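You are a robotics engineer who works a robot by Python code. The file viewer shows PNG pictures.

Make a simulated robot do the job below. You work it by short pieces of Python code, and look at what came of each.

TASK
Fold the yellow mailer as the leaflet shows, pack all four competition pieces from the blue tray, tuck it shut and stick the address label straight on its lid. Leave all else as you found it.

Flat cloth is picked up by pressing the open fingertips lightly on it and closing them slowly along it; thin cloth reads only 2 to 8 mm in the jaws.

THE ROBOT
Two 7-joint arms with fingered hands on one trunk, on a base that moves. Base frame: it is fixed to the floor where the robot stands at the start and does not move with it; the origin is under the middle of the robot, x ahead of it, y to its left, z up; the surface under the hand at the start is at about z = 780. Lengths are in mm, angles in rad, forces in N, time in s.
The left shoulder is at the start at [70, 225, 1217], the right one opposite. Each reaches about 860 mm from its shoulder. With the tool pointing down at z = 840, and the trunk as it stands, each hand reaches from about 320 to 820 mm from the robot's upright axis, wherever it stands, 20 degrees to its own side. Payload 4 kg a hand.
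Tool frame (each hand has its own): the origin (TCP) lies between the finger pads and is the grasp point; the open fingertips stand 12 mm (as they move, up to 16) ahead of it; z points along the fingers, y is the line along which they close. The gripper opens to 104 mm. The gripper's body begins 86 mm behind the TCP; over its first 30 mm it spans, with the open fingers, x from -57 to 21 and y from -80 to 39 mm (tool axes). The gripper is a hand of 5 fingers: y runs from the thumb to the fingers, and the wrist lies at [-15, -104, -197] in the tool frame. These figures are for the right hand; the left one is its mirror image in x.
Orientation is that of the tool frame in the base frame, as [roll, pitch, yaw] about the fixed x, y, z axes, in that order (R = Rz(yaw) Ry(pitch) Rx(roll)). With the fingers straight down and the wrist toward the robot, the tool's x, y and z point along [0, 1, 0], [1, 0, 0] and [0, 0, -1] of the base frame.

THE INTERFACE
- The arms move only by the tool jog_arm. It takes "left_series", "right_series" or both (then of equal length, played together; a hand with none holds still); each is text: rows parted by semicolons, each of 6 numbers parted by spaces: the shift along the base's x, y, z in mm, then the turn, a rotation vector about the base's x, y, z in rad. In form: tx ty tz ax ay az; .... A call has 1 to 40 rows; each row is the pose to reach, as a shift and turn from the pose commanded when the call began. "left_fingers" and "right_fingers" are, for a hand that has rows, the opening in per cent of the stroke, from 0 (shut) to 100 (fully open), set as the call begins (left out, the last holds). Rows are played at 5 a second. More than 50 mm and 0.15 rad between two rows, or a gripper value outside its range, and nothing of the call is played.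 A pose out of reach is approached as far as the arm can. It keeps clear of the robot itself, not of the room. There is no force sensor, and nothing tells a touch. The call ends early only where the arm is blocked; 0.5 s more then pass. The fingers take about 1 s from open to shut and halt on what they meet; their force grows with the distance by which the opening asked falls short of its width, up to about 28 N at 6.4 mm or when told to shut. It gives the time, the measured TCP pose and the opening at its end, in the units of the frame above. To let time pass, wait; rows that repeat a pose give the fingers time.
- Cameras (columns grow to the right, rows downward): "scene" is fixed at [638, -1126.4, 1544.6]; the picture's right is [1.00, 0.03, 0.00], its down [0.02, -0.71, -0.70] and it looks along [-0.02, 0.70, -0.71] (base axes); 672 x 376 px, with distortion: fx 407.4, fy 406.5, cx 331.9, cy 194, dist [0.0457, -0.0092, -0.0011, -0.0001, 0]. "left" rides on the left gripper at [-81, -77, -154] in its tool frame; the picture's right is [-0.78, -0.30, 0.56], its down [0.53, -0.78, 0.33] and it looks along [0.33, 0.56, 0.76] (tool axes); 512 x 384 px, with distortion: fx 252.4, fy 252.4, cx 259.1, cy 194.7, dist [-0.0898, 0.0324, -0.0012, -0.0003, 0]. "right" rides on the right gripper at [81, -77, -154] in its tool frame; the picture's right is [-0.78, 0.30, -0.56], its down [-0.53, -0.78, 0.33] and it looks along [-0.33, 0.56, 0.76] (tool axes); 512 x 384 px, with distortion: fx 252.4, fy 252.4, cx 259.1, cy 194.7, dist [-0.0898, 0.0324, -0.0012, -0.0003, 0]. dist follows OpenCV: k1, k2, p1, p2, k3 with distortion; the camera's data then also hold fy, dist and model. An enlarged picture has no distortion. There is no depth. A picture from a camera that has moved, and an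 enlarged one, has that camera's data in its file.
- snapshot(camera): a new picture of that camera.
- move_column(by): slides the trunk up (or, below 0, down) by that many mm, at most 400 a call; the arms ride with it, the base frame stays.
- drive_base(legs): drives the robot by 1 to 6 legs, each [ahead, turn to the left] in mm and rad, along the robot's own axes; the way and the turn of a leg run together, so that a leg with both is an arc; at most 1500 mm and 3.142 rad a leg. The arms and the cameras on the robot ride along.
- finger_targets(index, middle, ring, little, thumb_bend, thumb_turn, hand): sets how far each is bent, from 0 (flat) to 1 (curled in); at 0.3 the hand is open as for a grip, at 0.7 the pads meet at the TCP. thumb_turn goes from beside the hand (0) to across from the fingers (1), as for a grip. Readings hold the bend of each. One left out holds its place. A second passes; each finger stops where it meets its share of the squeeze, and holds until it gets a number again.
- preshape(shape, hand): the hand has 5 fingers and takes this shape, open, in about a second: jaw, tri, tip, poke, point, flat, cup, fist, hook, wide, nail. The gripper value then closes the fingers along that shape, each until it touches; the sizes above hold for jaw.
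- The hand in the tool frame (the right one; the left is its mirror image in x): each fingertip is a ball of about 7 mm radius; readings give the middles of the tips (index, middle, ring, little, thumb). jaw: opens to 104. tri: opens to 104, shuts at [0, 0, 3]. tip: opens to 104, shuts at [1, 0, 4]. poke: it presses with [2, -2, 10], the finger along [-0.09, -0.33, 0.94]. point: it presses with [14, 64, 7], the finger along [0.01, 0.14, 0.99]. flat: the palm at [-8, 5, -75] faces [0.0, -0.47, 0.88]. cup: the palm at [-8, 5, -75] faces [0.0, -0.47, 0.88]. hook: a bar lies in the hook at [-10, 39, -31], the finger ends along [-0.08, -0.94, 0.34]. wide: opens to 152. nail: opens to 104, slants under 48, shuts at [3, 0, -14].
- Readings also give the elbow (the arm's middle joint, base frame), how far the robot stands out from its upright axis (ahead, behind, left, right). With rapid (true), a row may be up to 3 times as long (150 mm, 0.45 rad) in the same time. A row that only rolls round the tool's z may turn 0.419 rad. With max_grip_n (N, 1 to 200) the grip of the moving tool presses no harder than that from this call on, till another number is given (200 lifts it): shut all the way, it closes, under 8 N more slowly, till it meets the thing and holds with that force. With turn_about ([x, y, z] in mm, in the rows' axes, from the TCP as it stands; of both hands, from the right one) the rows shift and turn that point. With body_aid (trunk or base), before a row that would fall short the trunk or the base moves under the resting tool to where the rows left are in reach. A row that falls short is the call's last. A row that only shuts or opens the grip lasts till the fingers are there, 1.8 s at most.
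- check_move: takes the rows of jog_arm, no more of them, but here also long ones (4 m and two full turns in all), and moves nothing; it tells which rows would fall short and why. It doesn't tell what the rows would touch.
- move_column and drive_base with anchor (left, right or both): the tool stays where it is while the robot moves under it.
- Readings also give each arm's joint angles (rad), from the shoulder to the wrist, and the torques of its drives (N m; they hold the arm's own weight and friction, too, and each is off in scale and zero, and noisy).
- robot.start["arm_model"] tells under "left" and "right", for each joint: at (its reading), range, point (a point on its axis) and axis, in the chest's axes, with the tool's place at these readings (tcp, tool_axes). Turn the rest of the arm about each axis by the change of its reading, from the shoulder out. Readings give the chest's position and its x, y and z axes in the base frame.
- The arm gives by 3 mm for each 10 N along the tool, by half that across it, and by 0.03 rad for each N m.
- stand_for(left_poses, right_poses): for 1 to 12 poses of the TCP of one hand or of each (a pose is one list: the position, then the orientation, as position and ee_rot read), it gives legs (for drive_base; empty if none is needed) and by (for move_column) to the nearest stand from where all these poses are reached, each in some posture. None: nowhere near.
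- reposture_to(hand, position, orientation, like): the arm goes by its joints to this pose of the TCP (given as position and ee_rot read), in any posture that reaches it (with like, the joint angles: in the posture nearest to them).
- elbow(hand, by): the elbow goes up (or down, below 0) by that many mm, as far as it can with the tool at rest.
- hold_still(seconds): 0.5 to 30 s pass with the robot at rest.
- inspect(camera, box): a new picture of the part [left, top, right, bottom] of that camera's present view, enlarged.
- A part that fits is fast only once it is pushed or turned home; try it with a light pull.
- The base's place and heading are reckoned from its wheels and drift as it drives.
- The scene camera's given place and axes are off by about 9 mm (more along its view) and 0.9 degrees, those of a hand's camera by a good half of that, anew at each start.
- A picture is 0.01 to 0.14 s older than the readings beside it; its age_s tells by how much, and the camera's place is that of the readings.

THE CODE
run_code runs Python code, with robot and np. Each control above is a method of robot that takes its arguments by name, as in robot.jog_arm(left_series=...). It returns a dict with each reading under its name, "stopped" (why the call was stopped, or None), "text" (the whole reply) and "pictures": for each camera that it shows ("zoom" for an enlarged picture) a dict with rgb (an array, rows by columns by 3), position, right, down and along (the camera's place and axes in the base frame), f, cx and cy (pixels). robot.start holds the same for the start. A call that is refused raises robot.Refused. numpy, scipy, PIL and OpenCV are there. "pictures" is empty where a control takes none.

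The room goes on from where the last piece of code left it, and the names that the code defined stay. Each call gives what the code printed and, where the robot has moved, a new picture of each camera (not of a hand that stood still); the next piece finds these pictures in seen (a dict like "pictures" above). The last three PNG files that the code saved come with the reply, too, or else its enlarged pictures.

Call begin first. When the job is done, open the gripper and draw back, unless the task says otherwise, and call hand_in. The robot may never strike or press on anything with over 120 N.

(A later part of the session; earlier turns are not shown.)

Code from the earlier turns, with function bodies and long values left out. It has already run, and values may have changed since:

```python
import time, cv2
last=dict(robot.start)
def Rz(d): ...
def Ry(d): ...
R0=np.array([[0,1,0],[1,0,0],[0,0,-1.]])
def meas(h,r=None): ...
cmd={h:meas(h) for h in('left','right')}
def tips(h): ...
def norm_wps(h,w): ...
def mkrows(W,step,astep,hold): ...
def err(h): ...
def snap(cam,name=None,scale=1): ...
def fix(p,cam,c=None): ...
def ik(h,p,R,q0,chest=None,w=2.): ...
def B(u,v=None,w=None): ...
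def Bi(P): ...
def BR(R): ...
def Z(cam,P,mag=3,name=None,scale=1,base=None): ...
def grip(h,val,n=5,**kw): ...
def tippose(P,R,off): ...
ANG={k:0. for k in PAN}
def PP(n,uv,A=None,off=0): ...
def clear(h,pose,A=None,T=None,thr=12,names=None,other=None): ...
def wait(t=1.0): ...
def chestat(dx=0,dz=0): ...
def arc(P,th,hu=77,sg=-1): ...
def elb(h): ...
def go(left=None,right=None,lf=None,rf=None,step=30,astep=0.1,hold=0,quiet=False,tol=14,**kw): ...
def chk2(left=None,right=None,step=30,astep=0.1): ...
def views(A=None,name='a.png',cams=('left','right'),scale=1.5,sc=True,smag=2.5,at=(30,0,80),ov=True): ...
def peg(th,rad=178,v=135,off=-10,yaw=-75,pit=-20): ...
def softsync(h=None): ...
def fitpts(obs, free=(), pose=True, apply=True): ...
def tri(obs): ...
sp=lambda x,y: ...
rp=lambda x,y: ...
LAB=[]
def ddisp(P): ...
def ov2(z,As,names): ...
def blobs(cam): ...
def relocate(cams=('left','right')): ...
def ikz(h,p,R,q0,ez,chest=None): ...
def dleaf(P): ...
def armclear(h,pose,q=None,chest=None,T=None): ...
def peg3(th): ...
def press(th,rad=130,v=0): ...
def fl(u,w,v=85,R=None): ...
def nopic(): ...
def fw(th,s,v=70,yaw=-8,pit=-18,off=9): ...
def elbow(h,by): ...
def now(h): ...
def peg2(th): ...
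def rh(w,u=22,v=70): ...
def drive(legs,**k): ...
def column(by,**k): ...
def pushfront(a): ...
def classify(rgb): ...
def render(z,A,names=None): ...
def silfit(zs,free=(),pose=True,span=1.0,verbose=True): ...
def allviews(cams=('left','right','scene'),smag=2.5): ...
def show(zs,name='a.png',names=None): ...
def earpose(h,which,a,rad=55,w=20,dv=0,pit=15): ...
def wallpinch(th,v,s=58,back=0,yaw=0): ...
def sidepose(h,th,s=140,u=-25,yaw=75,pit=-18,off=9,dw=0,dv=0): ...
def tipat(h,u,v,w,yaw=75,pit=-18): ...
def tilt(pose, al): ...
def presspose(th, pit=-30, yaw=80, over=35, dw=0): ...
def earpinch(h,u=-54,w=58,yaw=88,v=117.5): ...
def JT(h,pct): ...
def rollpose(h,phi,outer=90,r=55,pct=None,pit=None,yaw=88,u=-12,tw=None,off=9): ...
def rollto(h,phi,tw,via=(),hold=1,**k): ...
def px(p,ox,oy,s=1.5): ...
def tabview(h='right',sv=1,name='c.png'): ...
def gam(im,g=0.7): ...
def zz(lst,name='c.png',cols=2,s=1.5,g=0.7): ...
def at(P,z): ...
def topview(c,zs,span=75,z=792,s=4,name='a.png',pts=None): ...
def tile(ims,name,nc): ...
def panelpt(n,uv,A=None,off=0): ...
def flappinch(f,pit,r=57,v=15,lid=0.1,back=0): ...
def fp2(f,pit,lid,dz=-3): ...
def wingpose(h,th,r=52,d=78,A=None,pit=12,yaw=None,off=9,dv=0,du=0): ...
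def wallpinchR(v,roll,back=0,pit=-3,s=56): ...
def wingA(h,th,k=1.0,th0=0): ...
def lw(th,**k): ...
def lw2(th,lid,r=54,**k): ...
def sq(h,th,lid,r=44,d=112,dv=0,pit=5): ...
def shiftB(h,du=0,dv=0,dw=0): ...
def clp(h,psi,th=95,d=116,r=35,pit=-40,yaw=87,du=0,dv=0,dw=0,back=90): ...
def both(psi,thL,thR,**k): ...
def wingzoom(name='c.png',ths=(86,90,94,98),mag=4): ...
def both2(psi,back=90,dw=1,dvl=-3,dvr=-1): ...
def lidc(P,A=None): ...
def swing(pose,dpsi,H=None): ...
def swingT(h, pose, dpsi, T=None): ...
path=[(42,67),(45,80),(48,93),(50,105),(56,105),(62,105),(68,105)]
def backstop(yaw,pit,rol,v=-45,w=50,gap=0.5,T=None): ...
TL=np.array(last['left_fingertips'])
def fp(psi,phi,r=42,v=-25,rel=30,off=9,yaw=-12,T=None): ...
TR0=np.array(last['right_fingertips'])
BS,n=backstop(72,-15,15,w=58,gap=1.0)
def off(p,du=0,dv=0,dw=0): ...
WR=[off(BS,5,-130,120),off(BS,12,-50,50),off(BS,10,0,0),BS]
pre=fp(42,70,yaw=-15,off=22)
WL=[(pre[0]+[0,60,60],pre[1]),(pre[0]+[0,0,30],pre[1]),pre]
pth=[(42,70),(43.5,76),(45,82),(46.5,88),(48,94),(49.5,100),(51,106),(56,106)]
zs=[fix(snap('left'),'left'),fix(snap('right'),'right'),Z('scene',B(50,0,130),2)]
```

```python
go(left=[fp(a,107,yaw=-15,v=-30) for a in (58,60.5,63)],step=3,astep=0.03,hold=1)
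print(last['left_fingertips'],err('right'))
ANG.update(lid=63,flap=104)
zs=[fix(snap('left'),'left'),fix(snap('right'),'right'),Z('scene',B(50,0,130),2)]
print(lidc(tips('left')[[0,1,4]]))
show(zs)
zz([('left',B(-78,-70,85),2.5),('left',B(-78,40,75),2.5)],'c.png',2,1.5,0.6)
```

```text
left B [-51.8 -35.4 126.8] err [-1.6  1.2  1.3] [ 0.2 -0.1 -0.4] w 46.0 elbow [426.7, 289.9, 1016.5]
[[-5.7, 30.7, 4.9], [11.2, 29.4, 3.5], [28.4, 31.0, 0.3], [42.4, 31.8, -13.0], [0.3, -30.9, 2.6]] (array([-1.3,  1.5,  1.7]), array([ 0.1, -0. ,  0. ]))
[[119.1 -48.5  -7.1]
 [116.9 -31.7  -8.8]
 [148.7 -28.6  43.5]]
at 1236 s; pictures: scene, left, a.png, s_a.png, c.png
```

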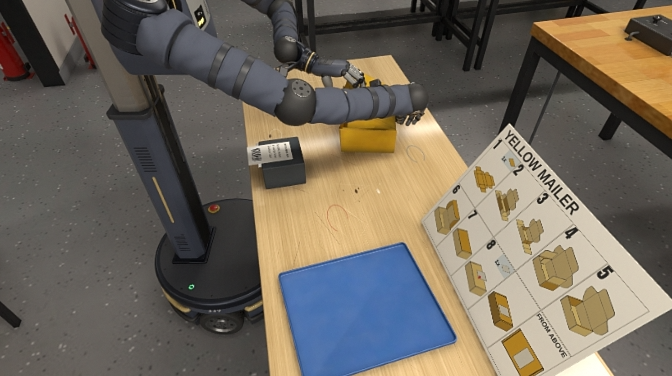

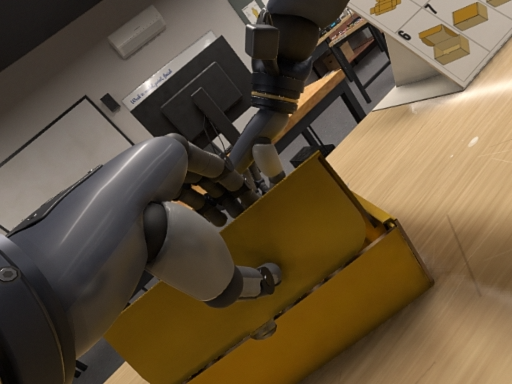

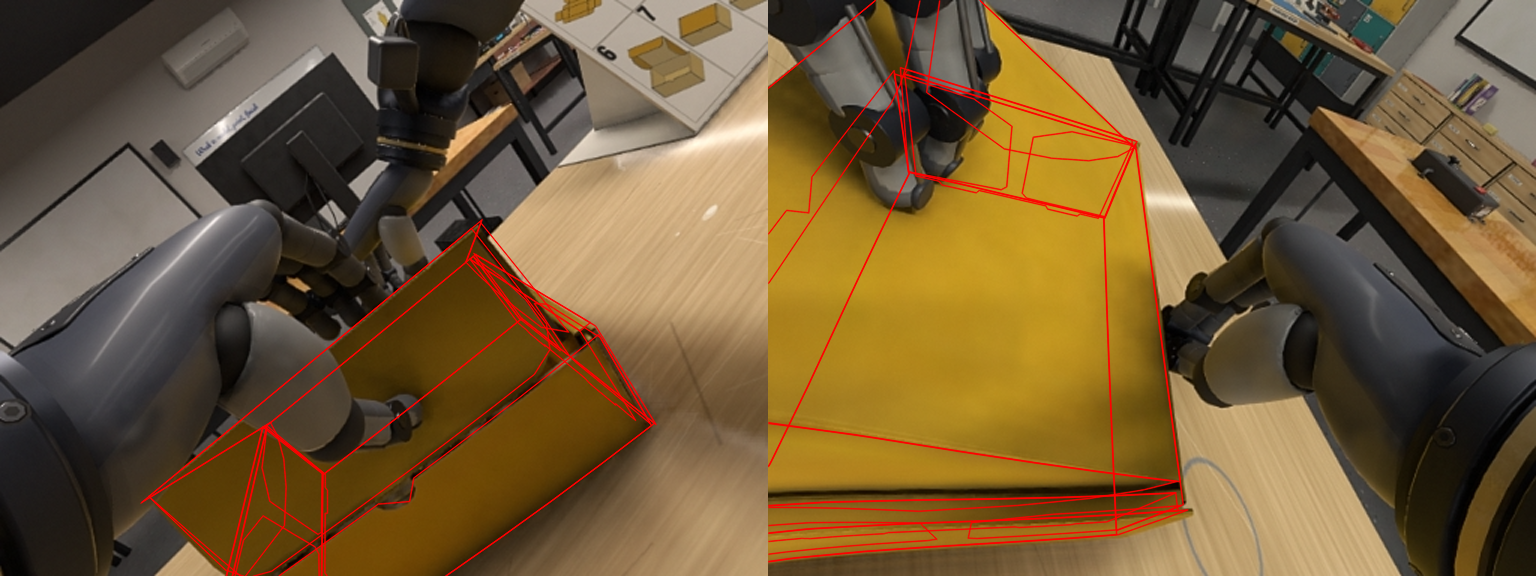

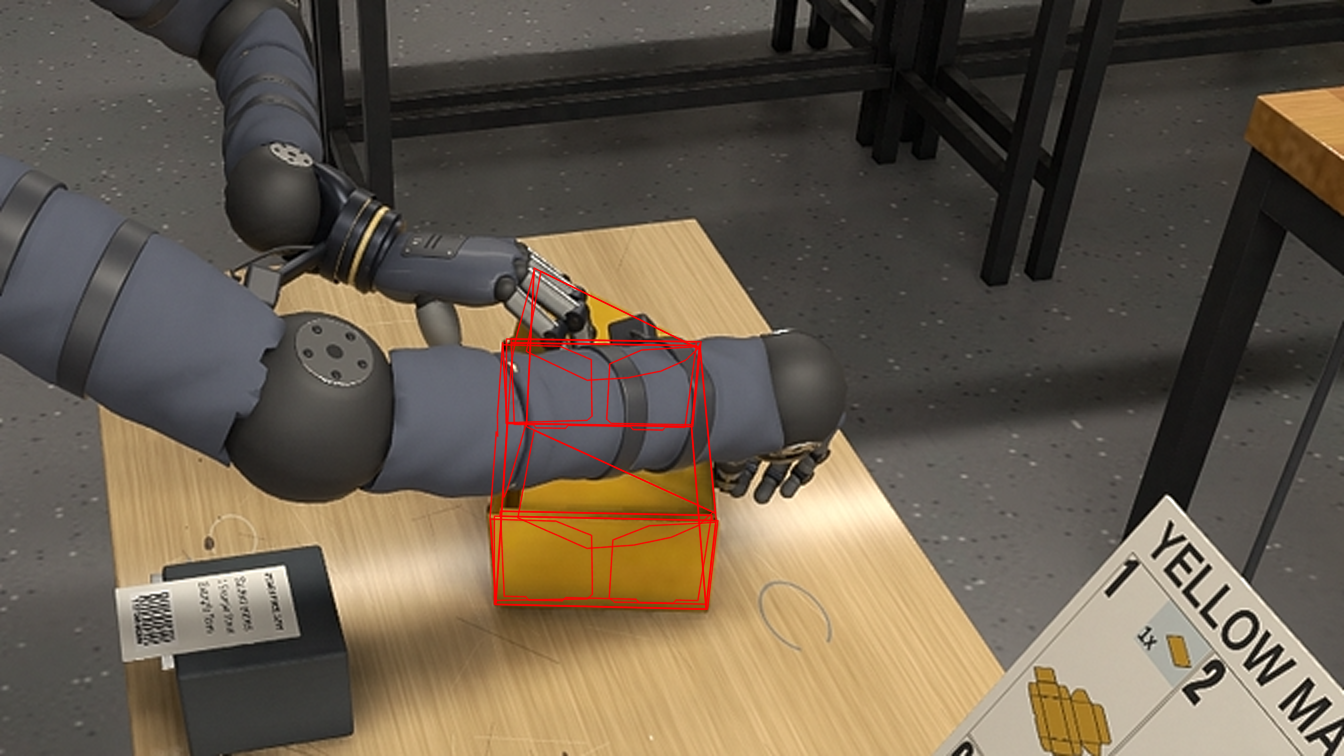

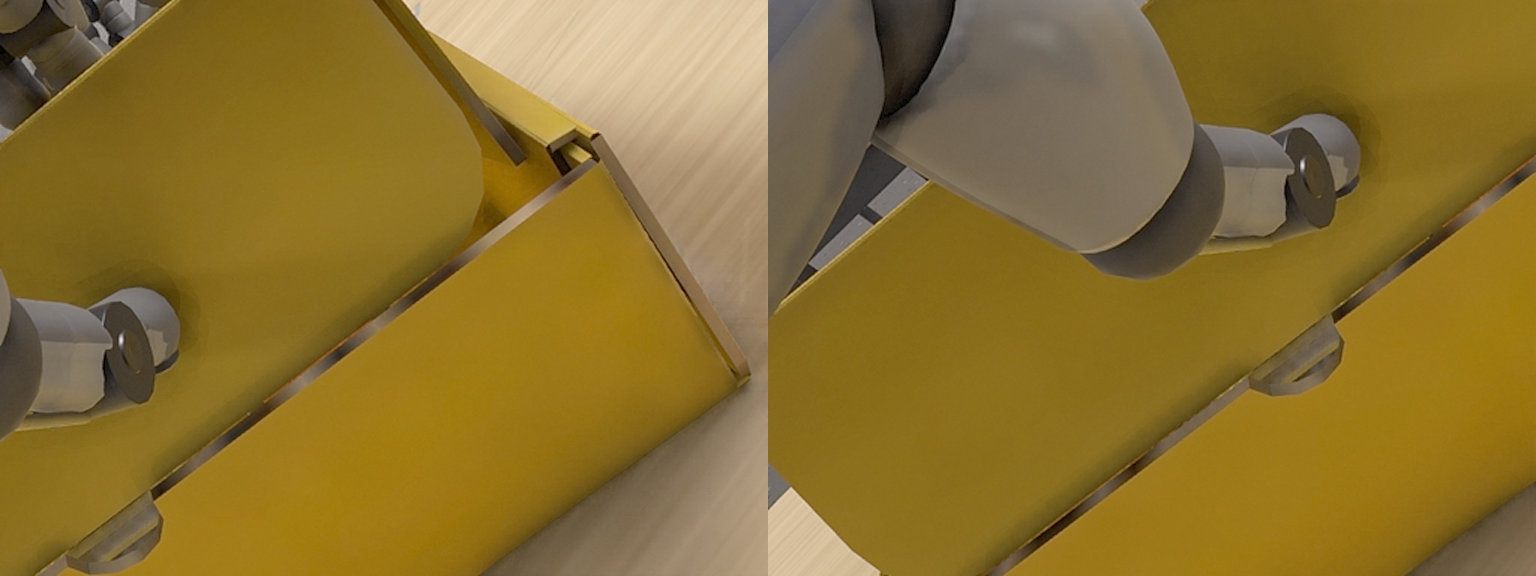

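```python
go(left=[fp(a,106.5,yaw=-15,v=-30) for a in (65,67,69)],step=3,astep=0.03,hold=1)
print(last['left_fingertips'],err('right'))
ANG.update(lid=69,flap=104)
print(lidc(tips('left')[[0,1,4]]),clear('left',meas('left'),thr=12))
zz([('left',B(-78,-70,85),2.5),('left',B(-78,40,75),2.5)],'c.png',2,1.5,0.6)
```

```text
left B [-56.4 -35.2 113. ] err [-1.7  1.   0.9] [ 0.1 -0.  -0.2] w 42.8 elbow [402.5, 294.0, 1002.6]
[[-6.0, 29.2, 5.1], [11.2, 29.4, 3.5], [28.4, 31.0, 0.3], [42.4, 31.8, -13.0], [0.0, -31.1, 3.7]] (array([-1.3,  1.5,  1.7]), array([ 0.1, -0. ,  0. ]))
[[120.  -47.7  -5.8]
 [117.1 -30.9  -8.4]
 [148.3 -29.4  44.6]] front:thumb2 4+ | lid:index2 -3- | flap:thumb2 -0-
at 1237 s; pictures: scene, left, c.png
```

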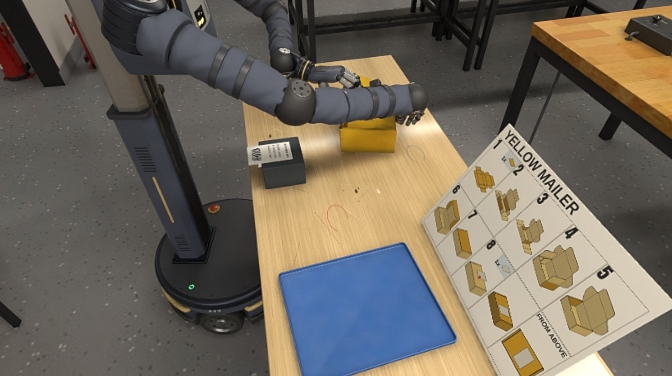

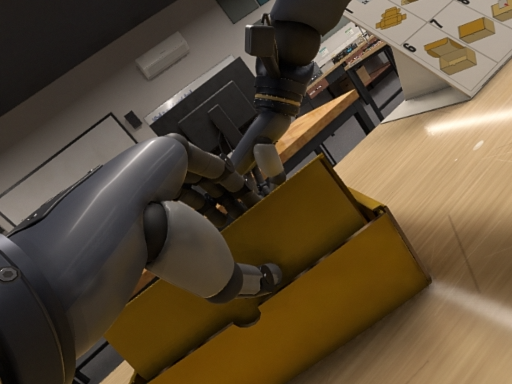

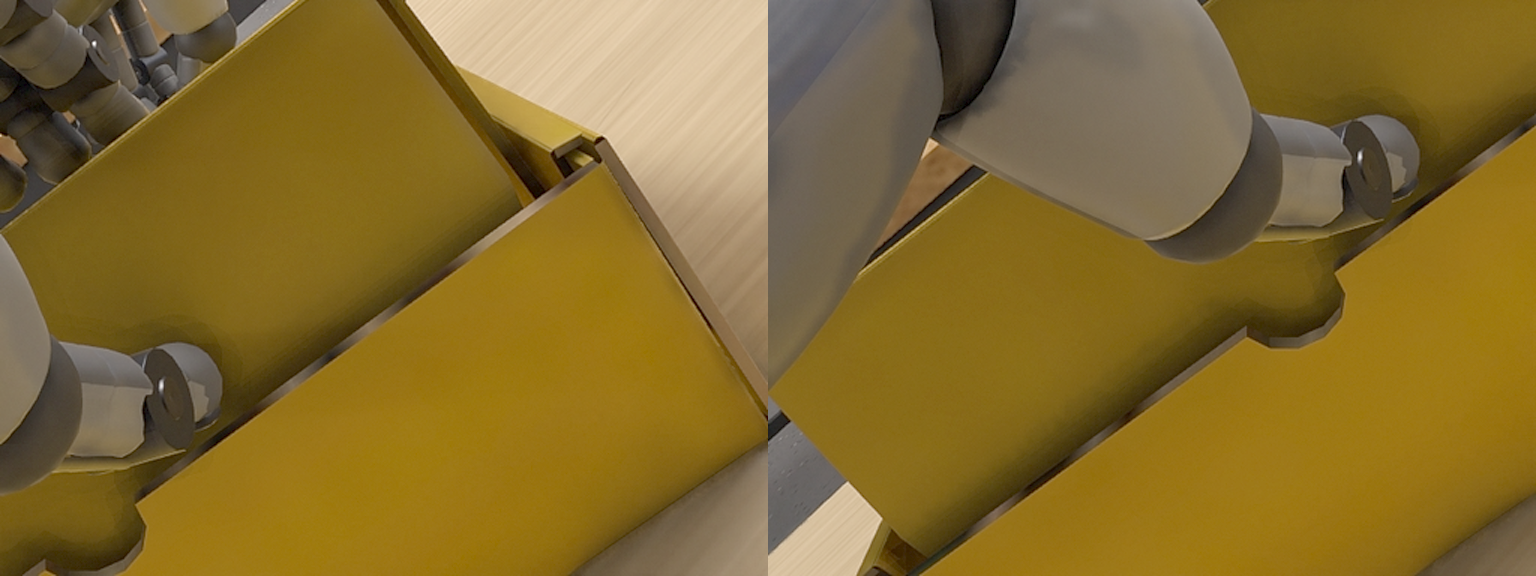

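```python
def lp(psi,pit,d=120,v=-47.7,yaw=-15,r=7.5,T=None):
    T=TL if T is None else T
    P=PP('lid',np.array([155+d,v],float),{'lid':psi},-r)
    return tippose(B(P),BR(Rz(yaw)@Ry(pit)@R0),T[0])
print(Bi(cmd['left'][0]),Bi(lp(69,-39)[0]))
pth=[(69.5,-33),(70.5,-25),(72,-18),(75,-13),(78,-12),(82,-12)]
for a,b in pth: print(a,b,clear('left',lp(a,b,r=7),{'lid':a,'flap':95},TL,thr=12,other=(BS,TR0)))
go(left=[lp(a,b,r=7) for a,b in pth],step=3,astep=0.04,hold=1)
print(last['left_fingertips'],err('right'))
ANG.update(lid=82,flap=95)
zs=[fix(snap('left'),'left'),fix(snap('right'),'right'),Z('scene',B(50,0,130),2)]
show(zs)
zz([('left',B(-78,-70,85),2.5),('scene',B(-70,-100,70),6)],'c.png',2,1.5,0.6)
```

```text
[-54.6 -36.1 112.1] [-56.9 -35.2 113.5]
69.5 -33 front:thumb2 9+ | lid:index2 -2- | flap:thumb2 -1-
70.5 -25 lid:index2 -2- | flap:thumb2 5-
72 -18 lid:index2 -2- | flap:thumb2 10-
75 -13 lid:index2 -2-
78 -12 lid:index2 -2-
82 -12 lid:index2 -2-
left B [-70.9 -33.9 102.7] err [-1.5  0.3  1.7] [ 0.1 -0.3  0.2] w 45.9 elbow [452.9, 277.8, 1038.4]
[[-5.7, 29.8, 3.9], [11.2, 30.7, 2.8], [28.4, 31.0, 0.3], [42.4, 31.8, -13.0], [-0.1, -31.4, 3.4]] (array([-1.5,  1.6,  1.6]), array([ 0.1, -0. ,  0. ]))
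at 1242 s; pictures: scene, left, a.png, s_a.png, c.png
```

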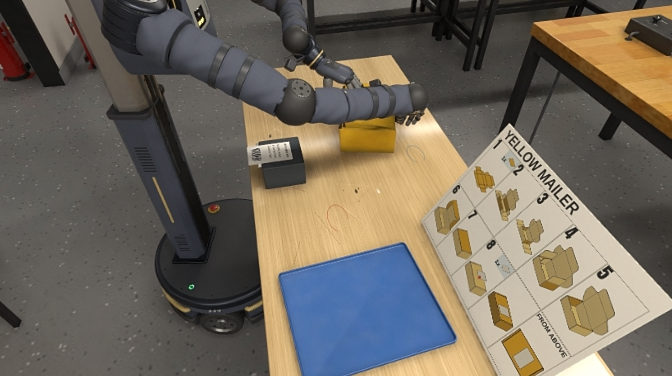

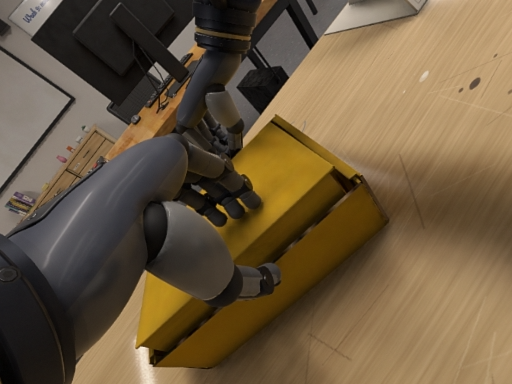

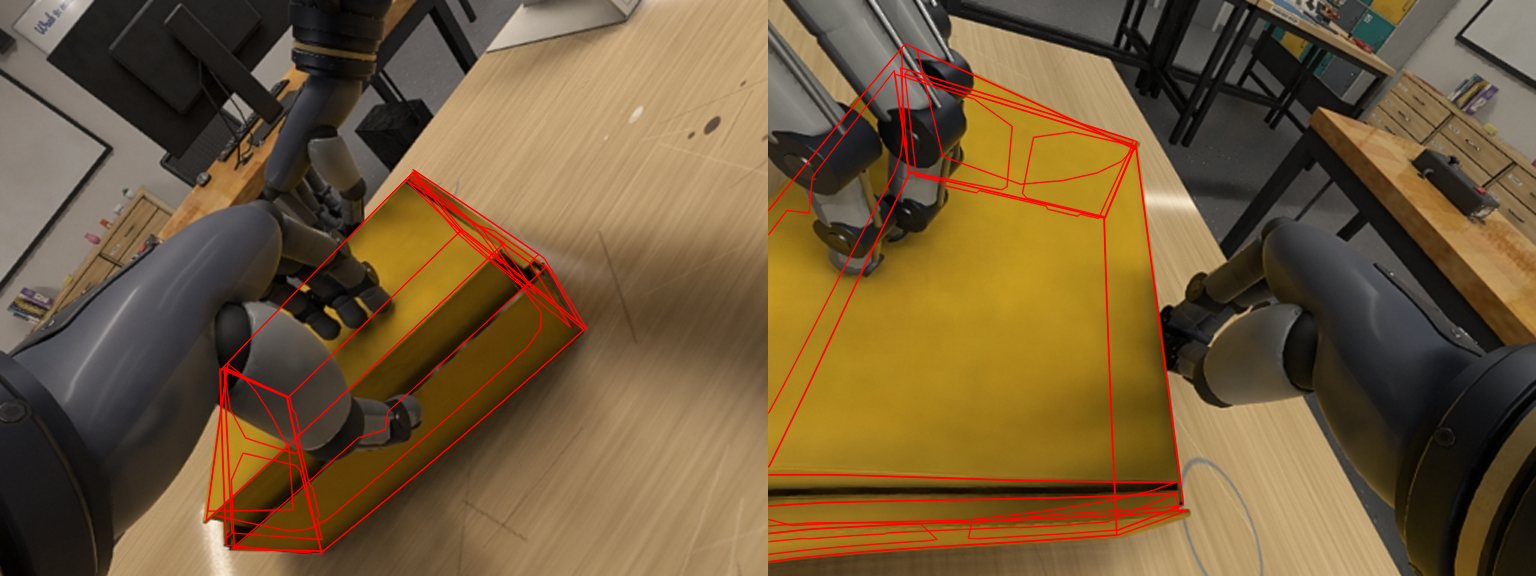

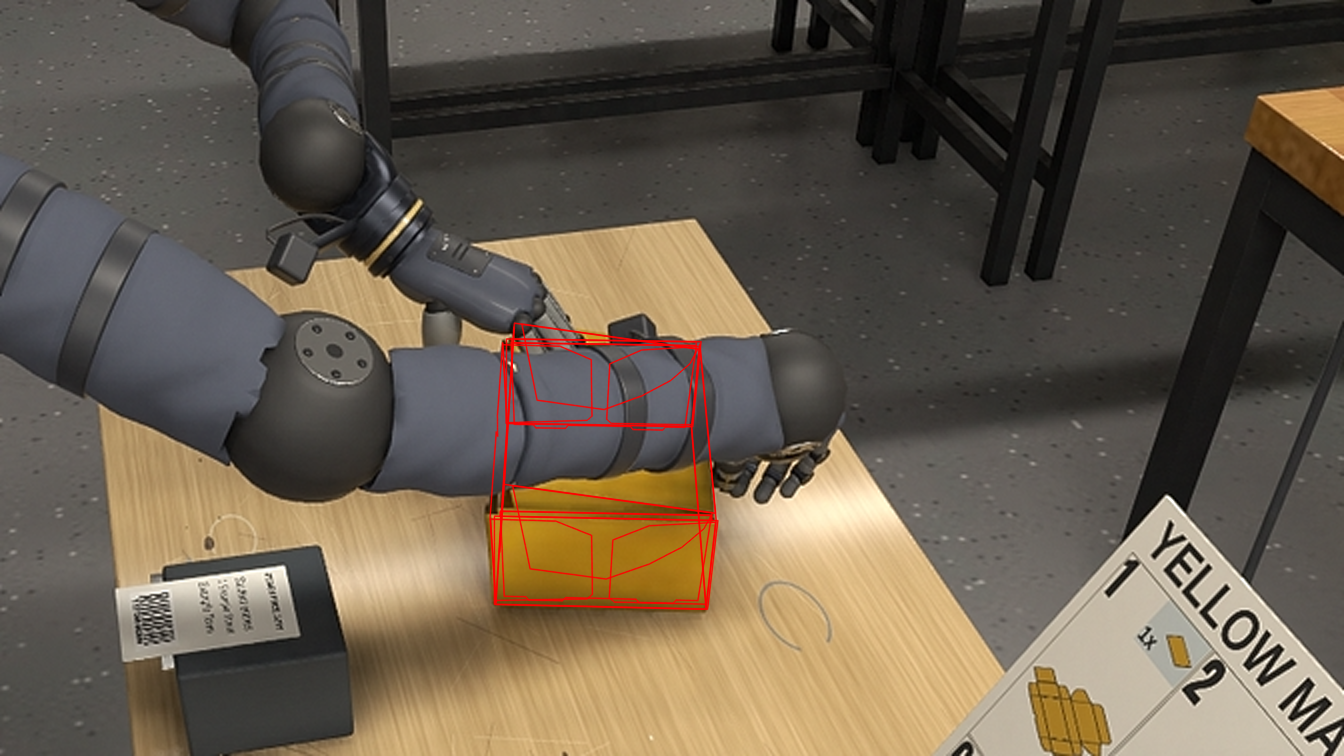

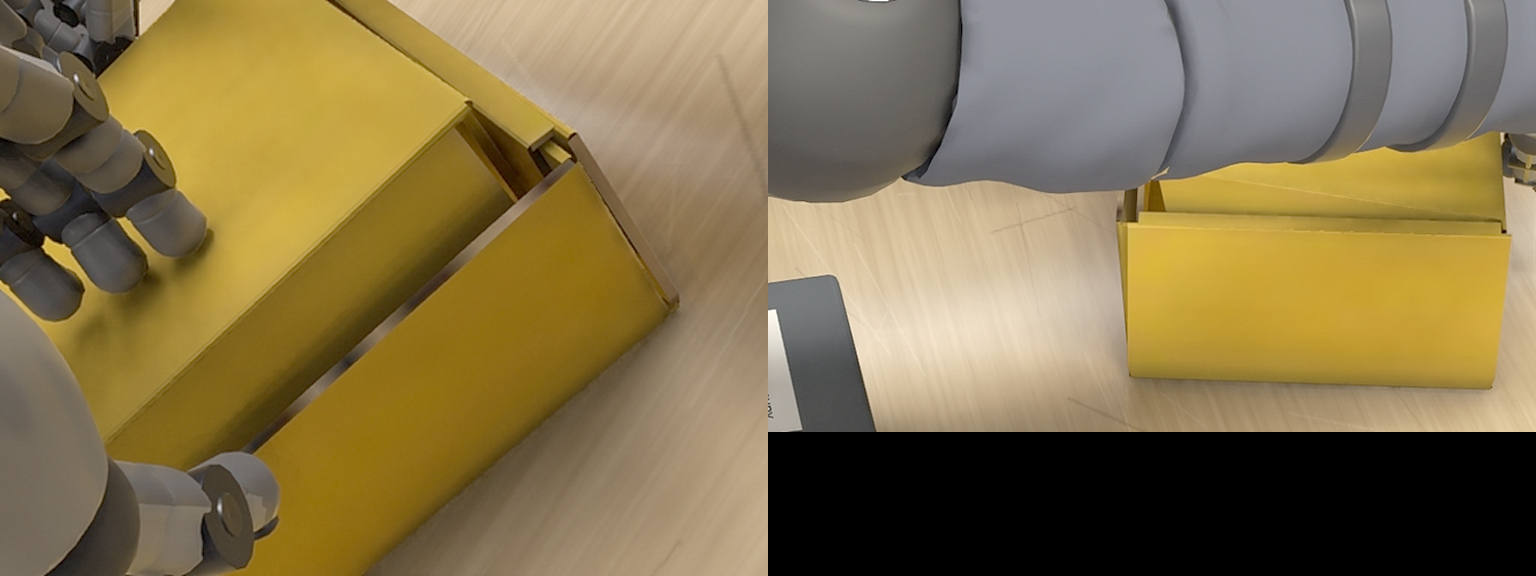

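```python
for a in (86,89,91,92.5,94):
    go(left=[lp(a,-12,r=7)],step=3,astep=0.04,hold=1,quiet=True)
    print(a,'err',err('left')[0],'tip',Bi(tips('left'))[[0,1,4]].ravel(),last['left_fingertips'][0])
    if err('left')[0][2]>4.5: break
ANG.update(lid=90,flap=88)
zz([('left',B(-78,-70,85),2.5),('scene',B(-70,-100,70),6),('right',B(0,-110,80),1.5),('left',B(-78,90,70),2.5)],'c.png',2,1.5,0.6)
```

```text
86 err [0.6 1.1 0.6] tip [-42.7 -46.3  95.9 -38.  -29.9  96.1 -99.1 -25.5  83.4] [-5.7, 29.8, 3.9]
89 err [-0.3  2.2 -0. ] tip [ -44.6  -46.4   89.6  -40.1  -28.5   87.3 -100.7  -24.3   76.5] [-7.0, 29.9, 3.3]
91 err [-0.5  1.2  0.8] tip [ -44.6  -46.    85.7  -41.1  -29.9   85.6 -101.1  -25.3   73.1] [-5.6, 29.9, 3.8]
92.5 err [-1.4 -1.2  2.2] tip [ -45.5  -48.5   84.1  -41.7  -32.1   84.6 -102.   -27.8   71.3] [-5.6, 29.9, 3.8]
94 err [-1.  -1.1  5. ] tip [ -45.1  -48.4   83.9  -41.3  -32.1   84.4 -101.6  -27.6   70.8] [-5.6, 29.9, 3.8]
at 1247 s; pictures: scene, left, c.png
```

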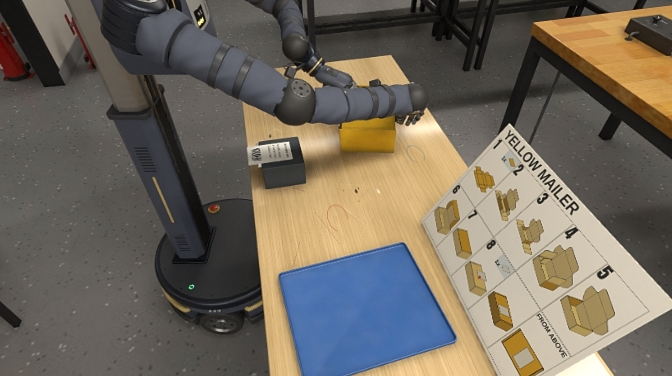

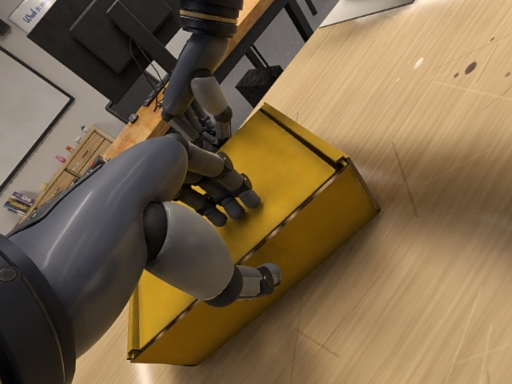

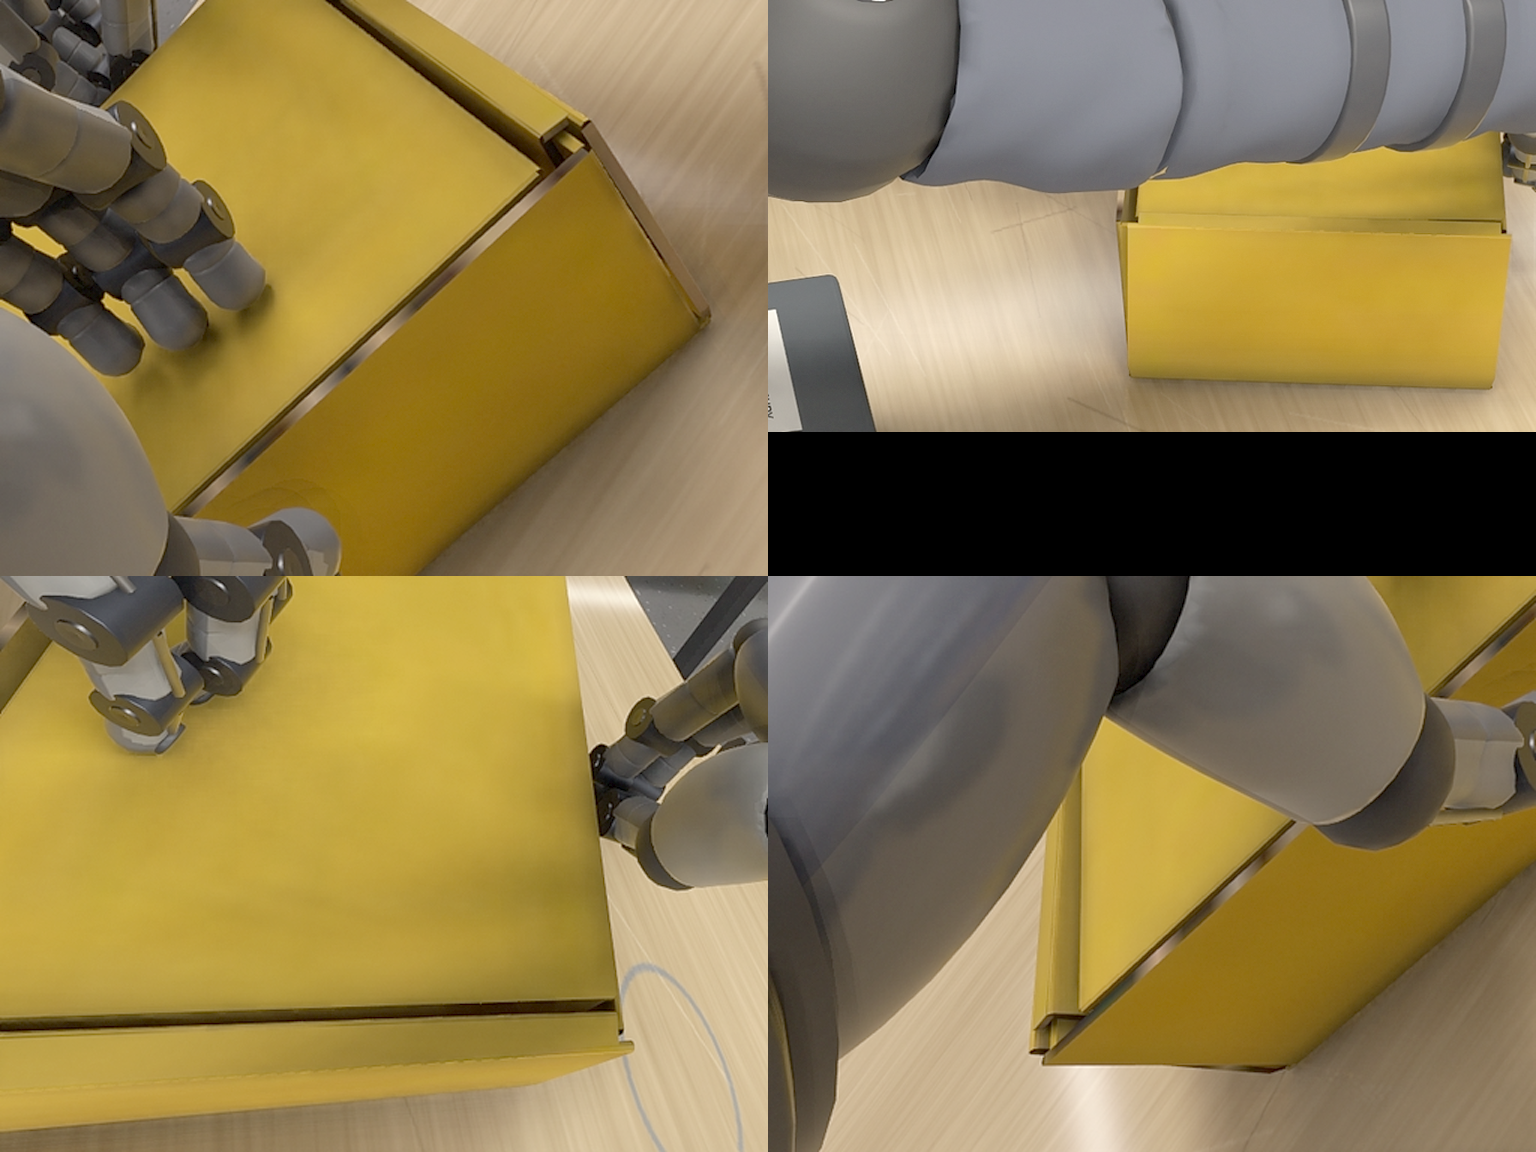

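```python
wait(3)
go(left=[lp(92,-12,r=7),lp(90,-14,r=8),lp(90,-20,r=14)],step=2,astep=0.04,hold=2)
zz([('left',B(-78,-70,85),2.5),('scene',B(-70,-100,70),6)],'c0.png',2,1.5,0.6)
print(Bi(tips('left')))
t=Bi(tips('left'))[4]
go(left=[shiftB('left',-88-t[0],0,0)],step=3,hold=1,quiet=True)
for k in range(3):
    go(left=[shiftB('left',2,0,0)],step=3,hold=1,quiet=True); print(err('left')[0],err('right')[0],Bi(tips('left'))[4],last['left_fingertips'][4])
zz([('left',B(-78,-70,85),2.5),('scene',B(-70,-100,70),6)],'c.png',2,1.5,0.6)
```

```text
left B [-70.6 -32.8  86.5] err [ 0.4  1.5 -0.6] [ 0.1 -0.2 -0.2] w 45.4 elbow [431.9, 288.7, 1019.8]
[[-43.8 -45.9  93.2]
 [-38.5 -30.   93.9]
 [-35.  -13.   97. ]
 [-35.1   1.5 109.8]
 [-98.  -25.5  72.5]]
[-1.2  0.7  0.1] [-0.   1.4 -0.2] [-88.  -26.4  73.6] [-0.3, -31.7, 2.9]
[-2.3  1.  -1.4] [ 0.4  1.3 -0.5] [-87.1 -26.   72.1] [-0.3, -31.7, 2.9]
[-0.9  0.3 -0.2] [ 0.4  1.4 -0.5] [-83.4 -26.9  73.1] [-0.3, -31.4, 3.2]
at 1256 s; pictures: scene, left, c0.png, c.png
```

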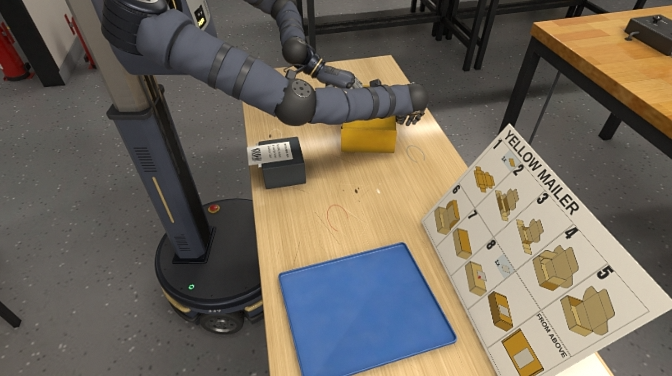

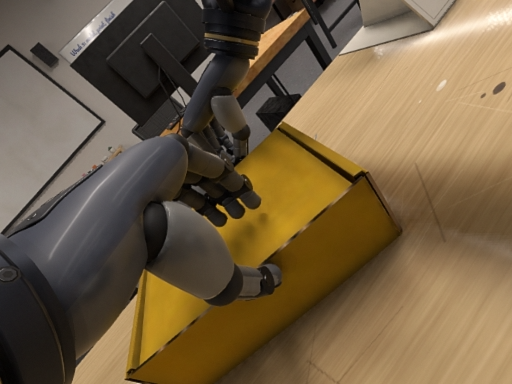

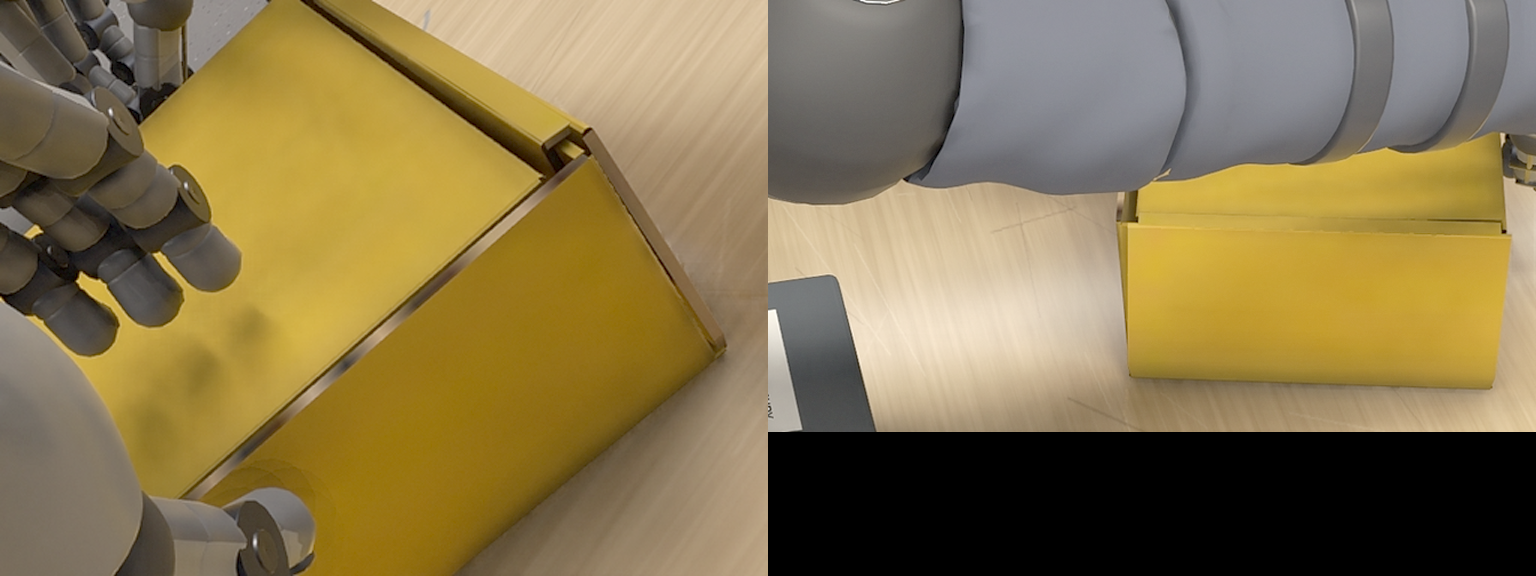

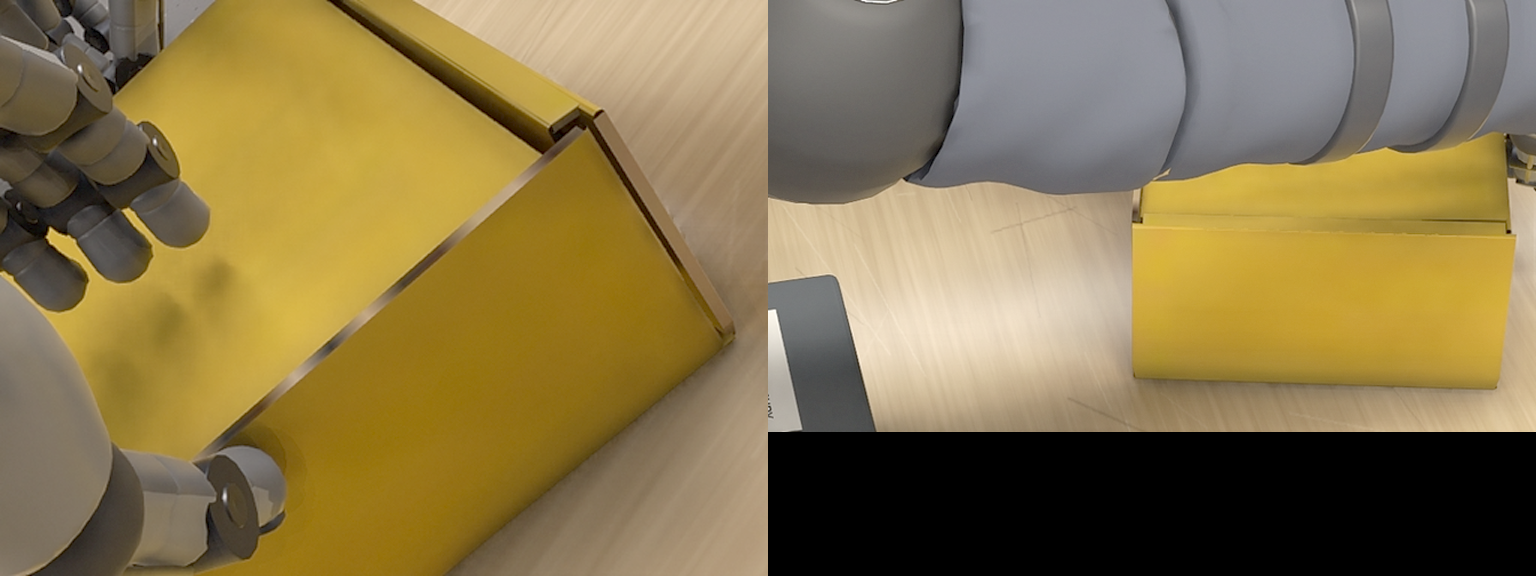

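```python
wait(2)
go(left=[shiftB('left',-6,0,0),shiftB('left',-16,0,4)],step=2,hold=1)
go(right=[shiftB('right',10,0,0)],step=4)
zz([('left',B(-78,-70,85),2.5),('scene',B(-70,-100,70),6)],'c.png',2,1.5,0.6)
go(left=[shiftB('left',-10,0,50),(B(-60,110,220),BR(Rz(-15)@Ry(-10)@R0))],right=[off(BS,14,-50,50),off(BS,5,-130,130)],step=20,astep=0.08)
ANG.update(lid=91.5,flap=88,front=87)
zs=[fix(snap('left'),'left'),fix(snap('right'),'right'),Z('scene',B(50,0,130),2)]
silfit(zs,[],span=0.5)
show(zs)
```

```text
left B [-71.  -34.1  91.2] err [0.  0.2 0.1] [ 0.1 -0.2 -0.2] w 45.0 elbow [431.4, 285.1, 1018.5]
right B [ 99.9 -43.2  58.1] err [-0.9  0.2  0.1] [ 0.1 -0.   0.1] w 0.0 elbow [544.1, -372.4, 1083.6]
left B [-61.1 110.5 218.9] err [-1.1  0.5 -1.1] [ 0.  -0.3 -0.2] w 45.0 elbow [394.6, 393.7, 1141.8]
right B [  95.2 -173.2  187.9] err [-0.6  0.2 -0.1] [ 0.1 -0.   0. ] w 0.0 elbow [527.9, -495.6, 1138.8]
silfit [716.4 -47.3] -1.97 {} cost 1376 -> 1131
at 1264 s; pictures: scene, right, left, c.png, a.png, s_a.png
```

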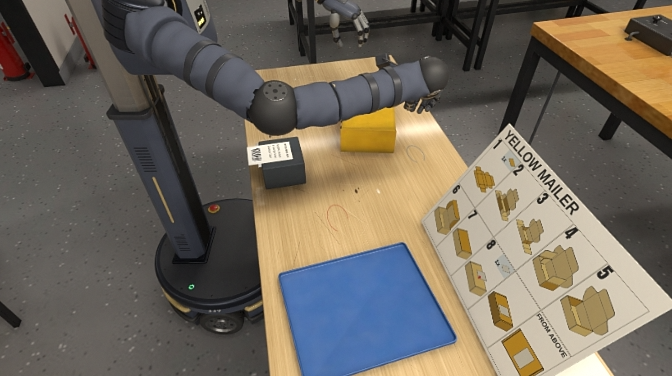

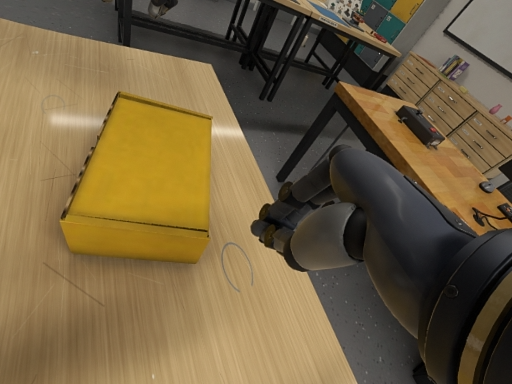

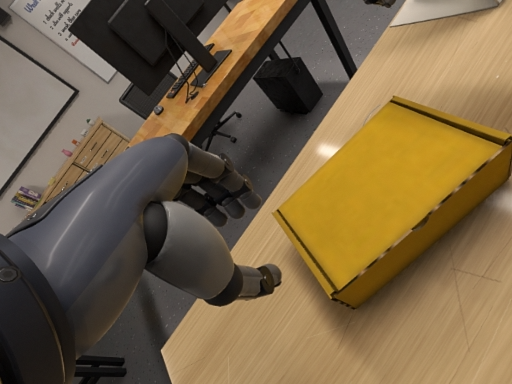

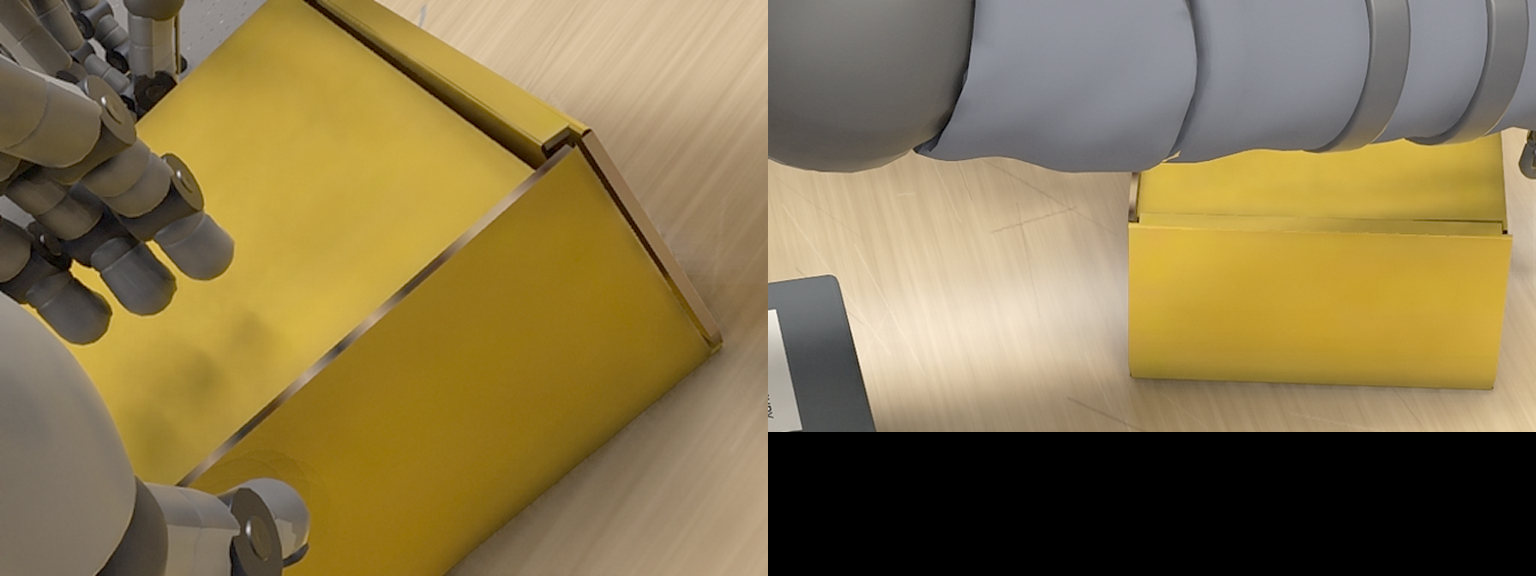

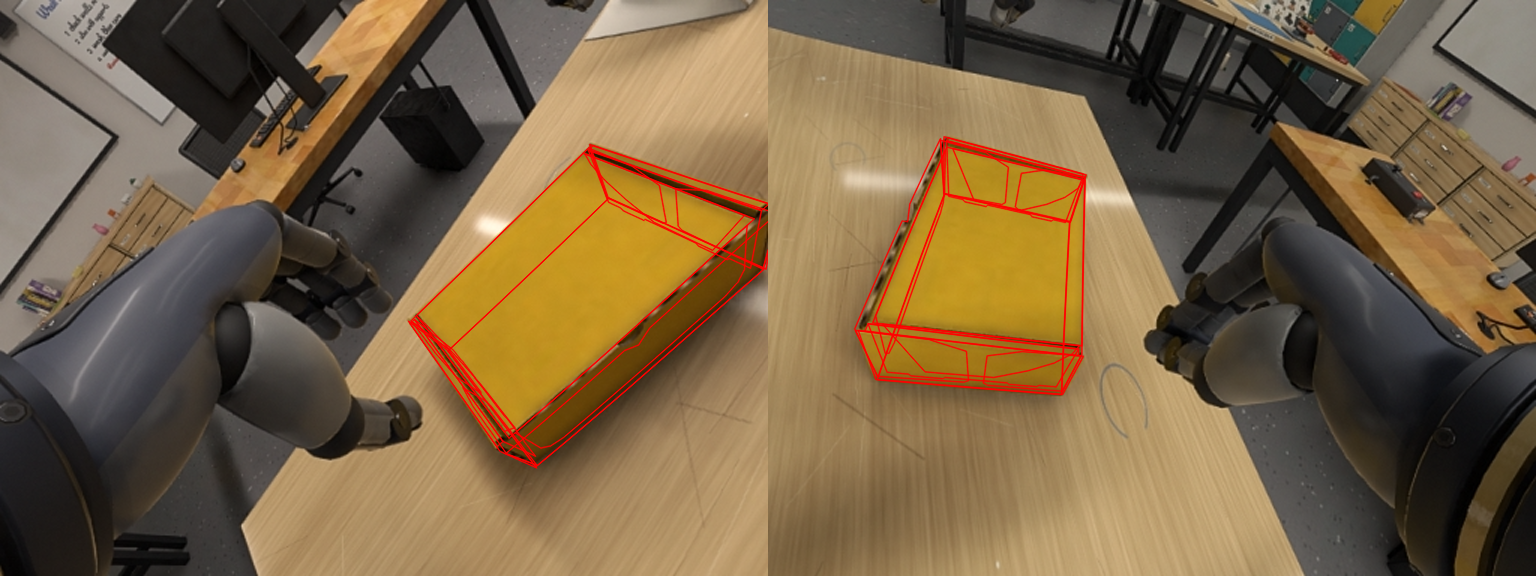

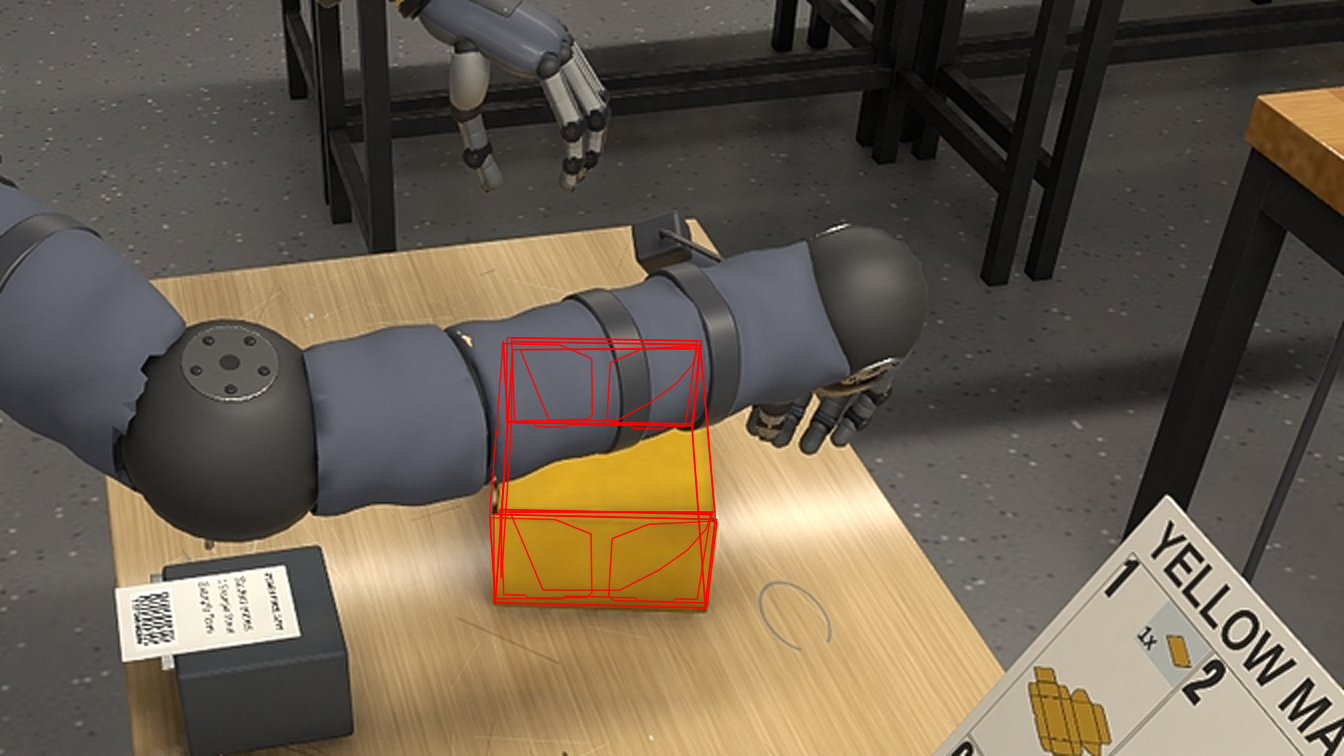

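```python
ANG.update(front=90,lid=91.3)
z=robot.inspect(camera='scene',box=[440,230,600,376])['pictures']['zoom']
tile([cv2.resize(z['rgb'],None,fx=2,fy=2,interpolation=cv2.INTER_CUBIC)],'l.png',1)
z=Z('scene',np.array([450,-265,840.]),6)
tile([gam(cv2.resize(z['rgb'],None,fx=2,fy=2,interpolation=cv2.INTER_CUBIC),0.7)],'d.png',1)
print(LAB)
```

```text
[array([ 492.2, -220.1,  857.6]), array([ 509.8, -293.5,  857.3]), array([ 397.9, -320.3,  858. ]), array([ 380.6, -247.4,  860.1])]
at 1264 s; pictures: l.png, d.png
```

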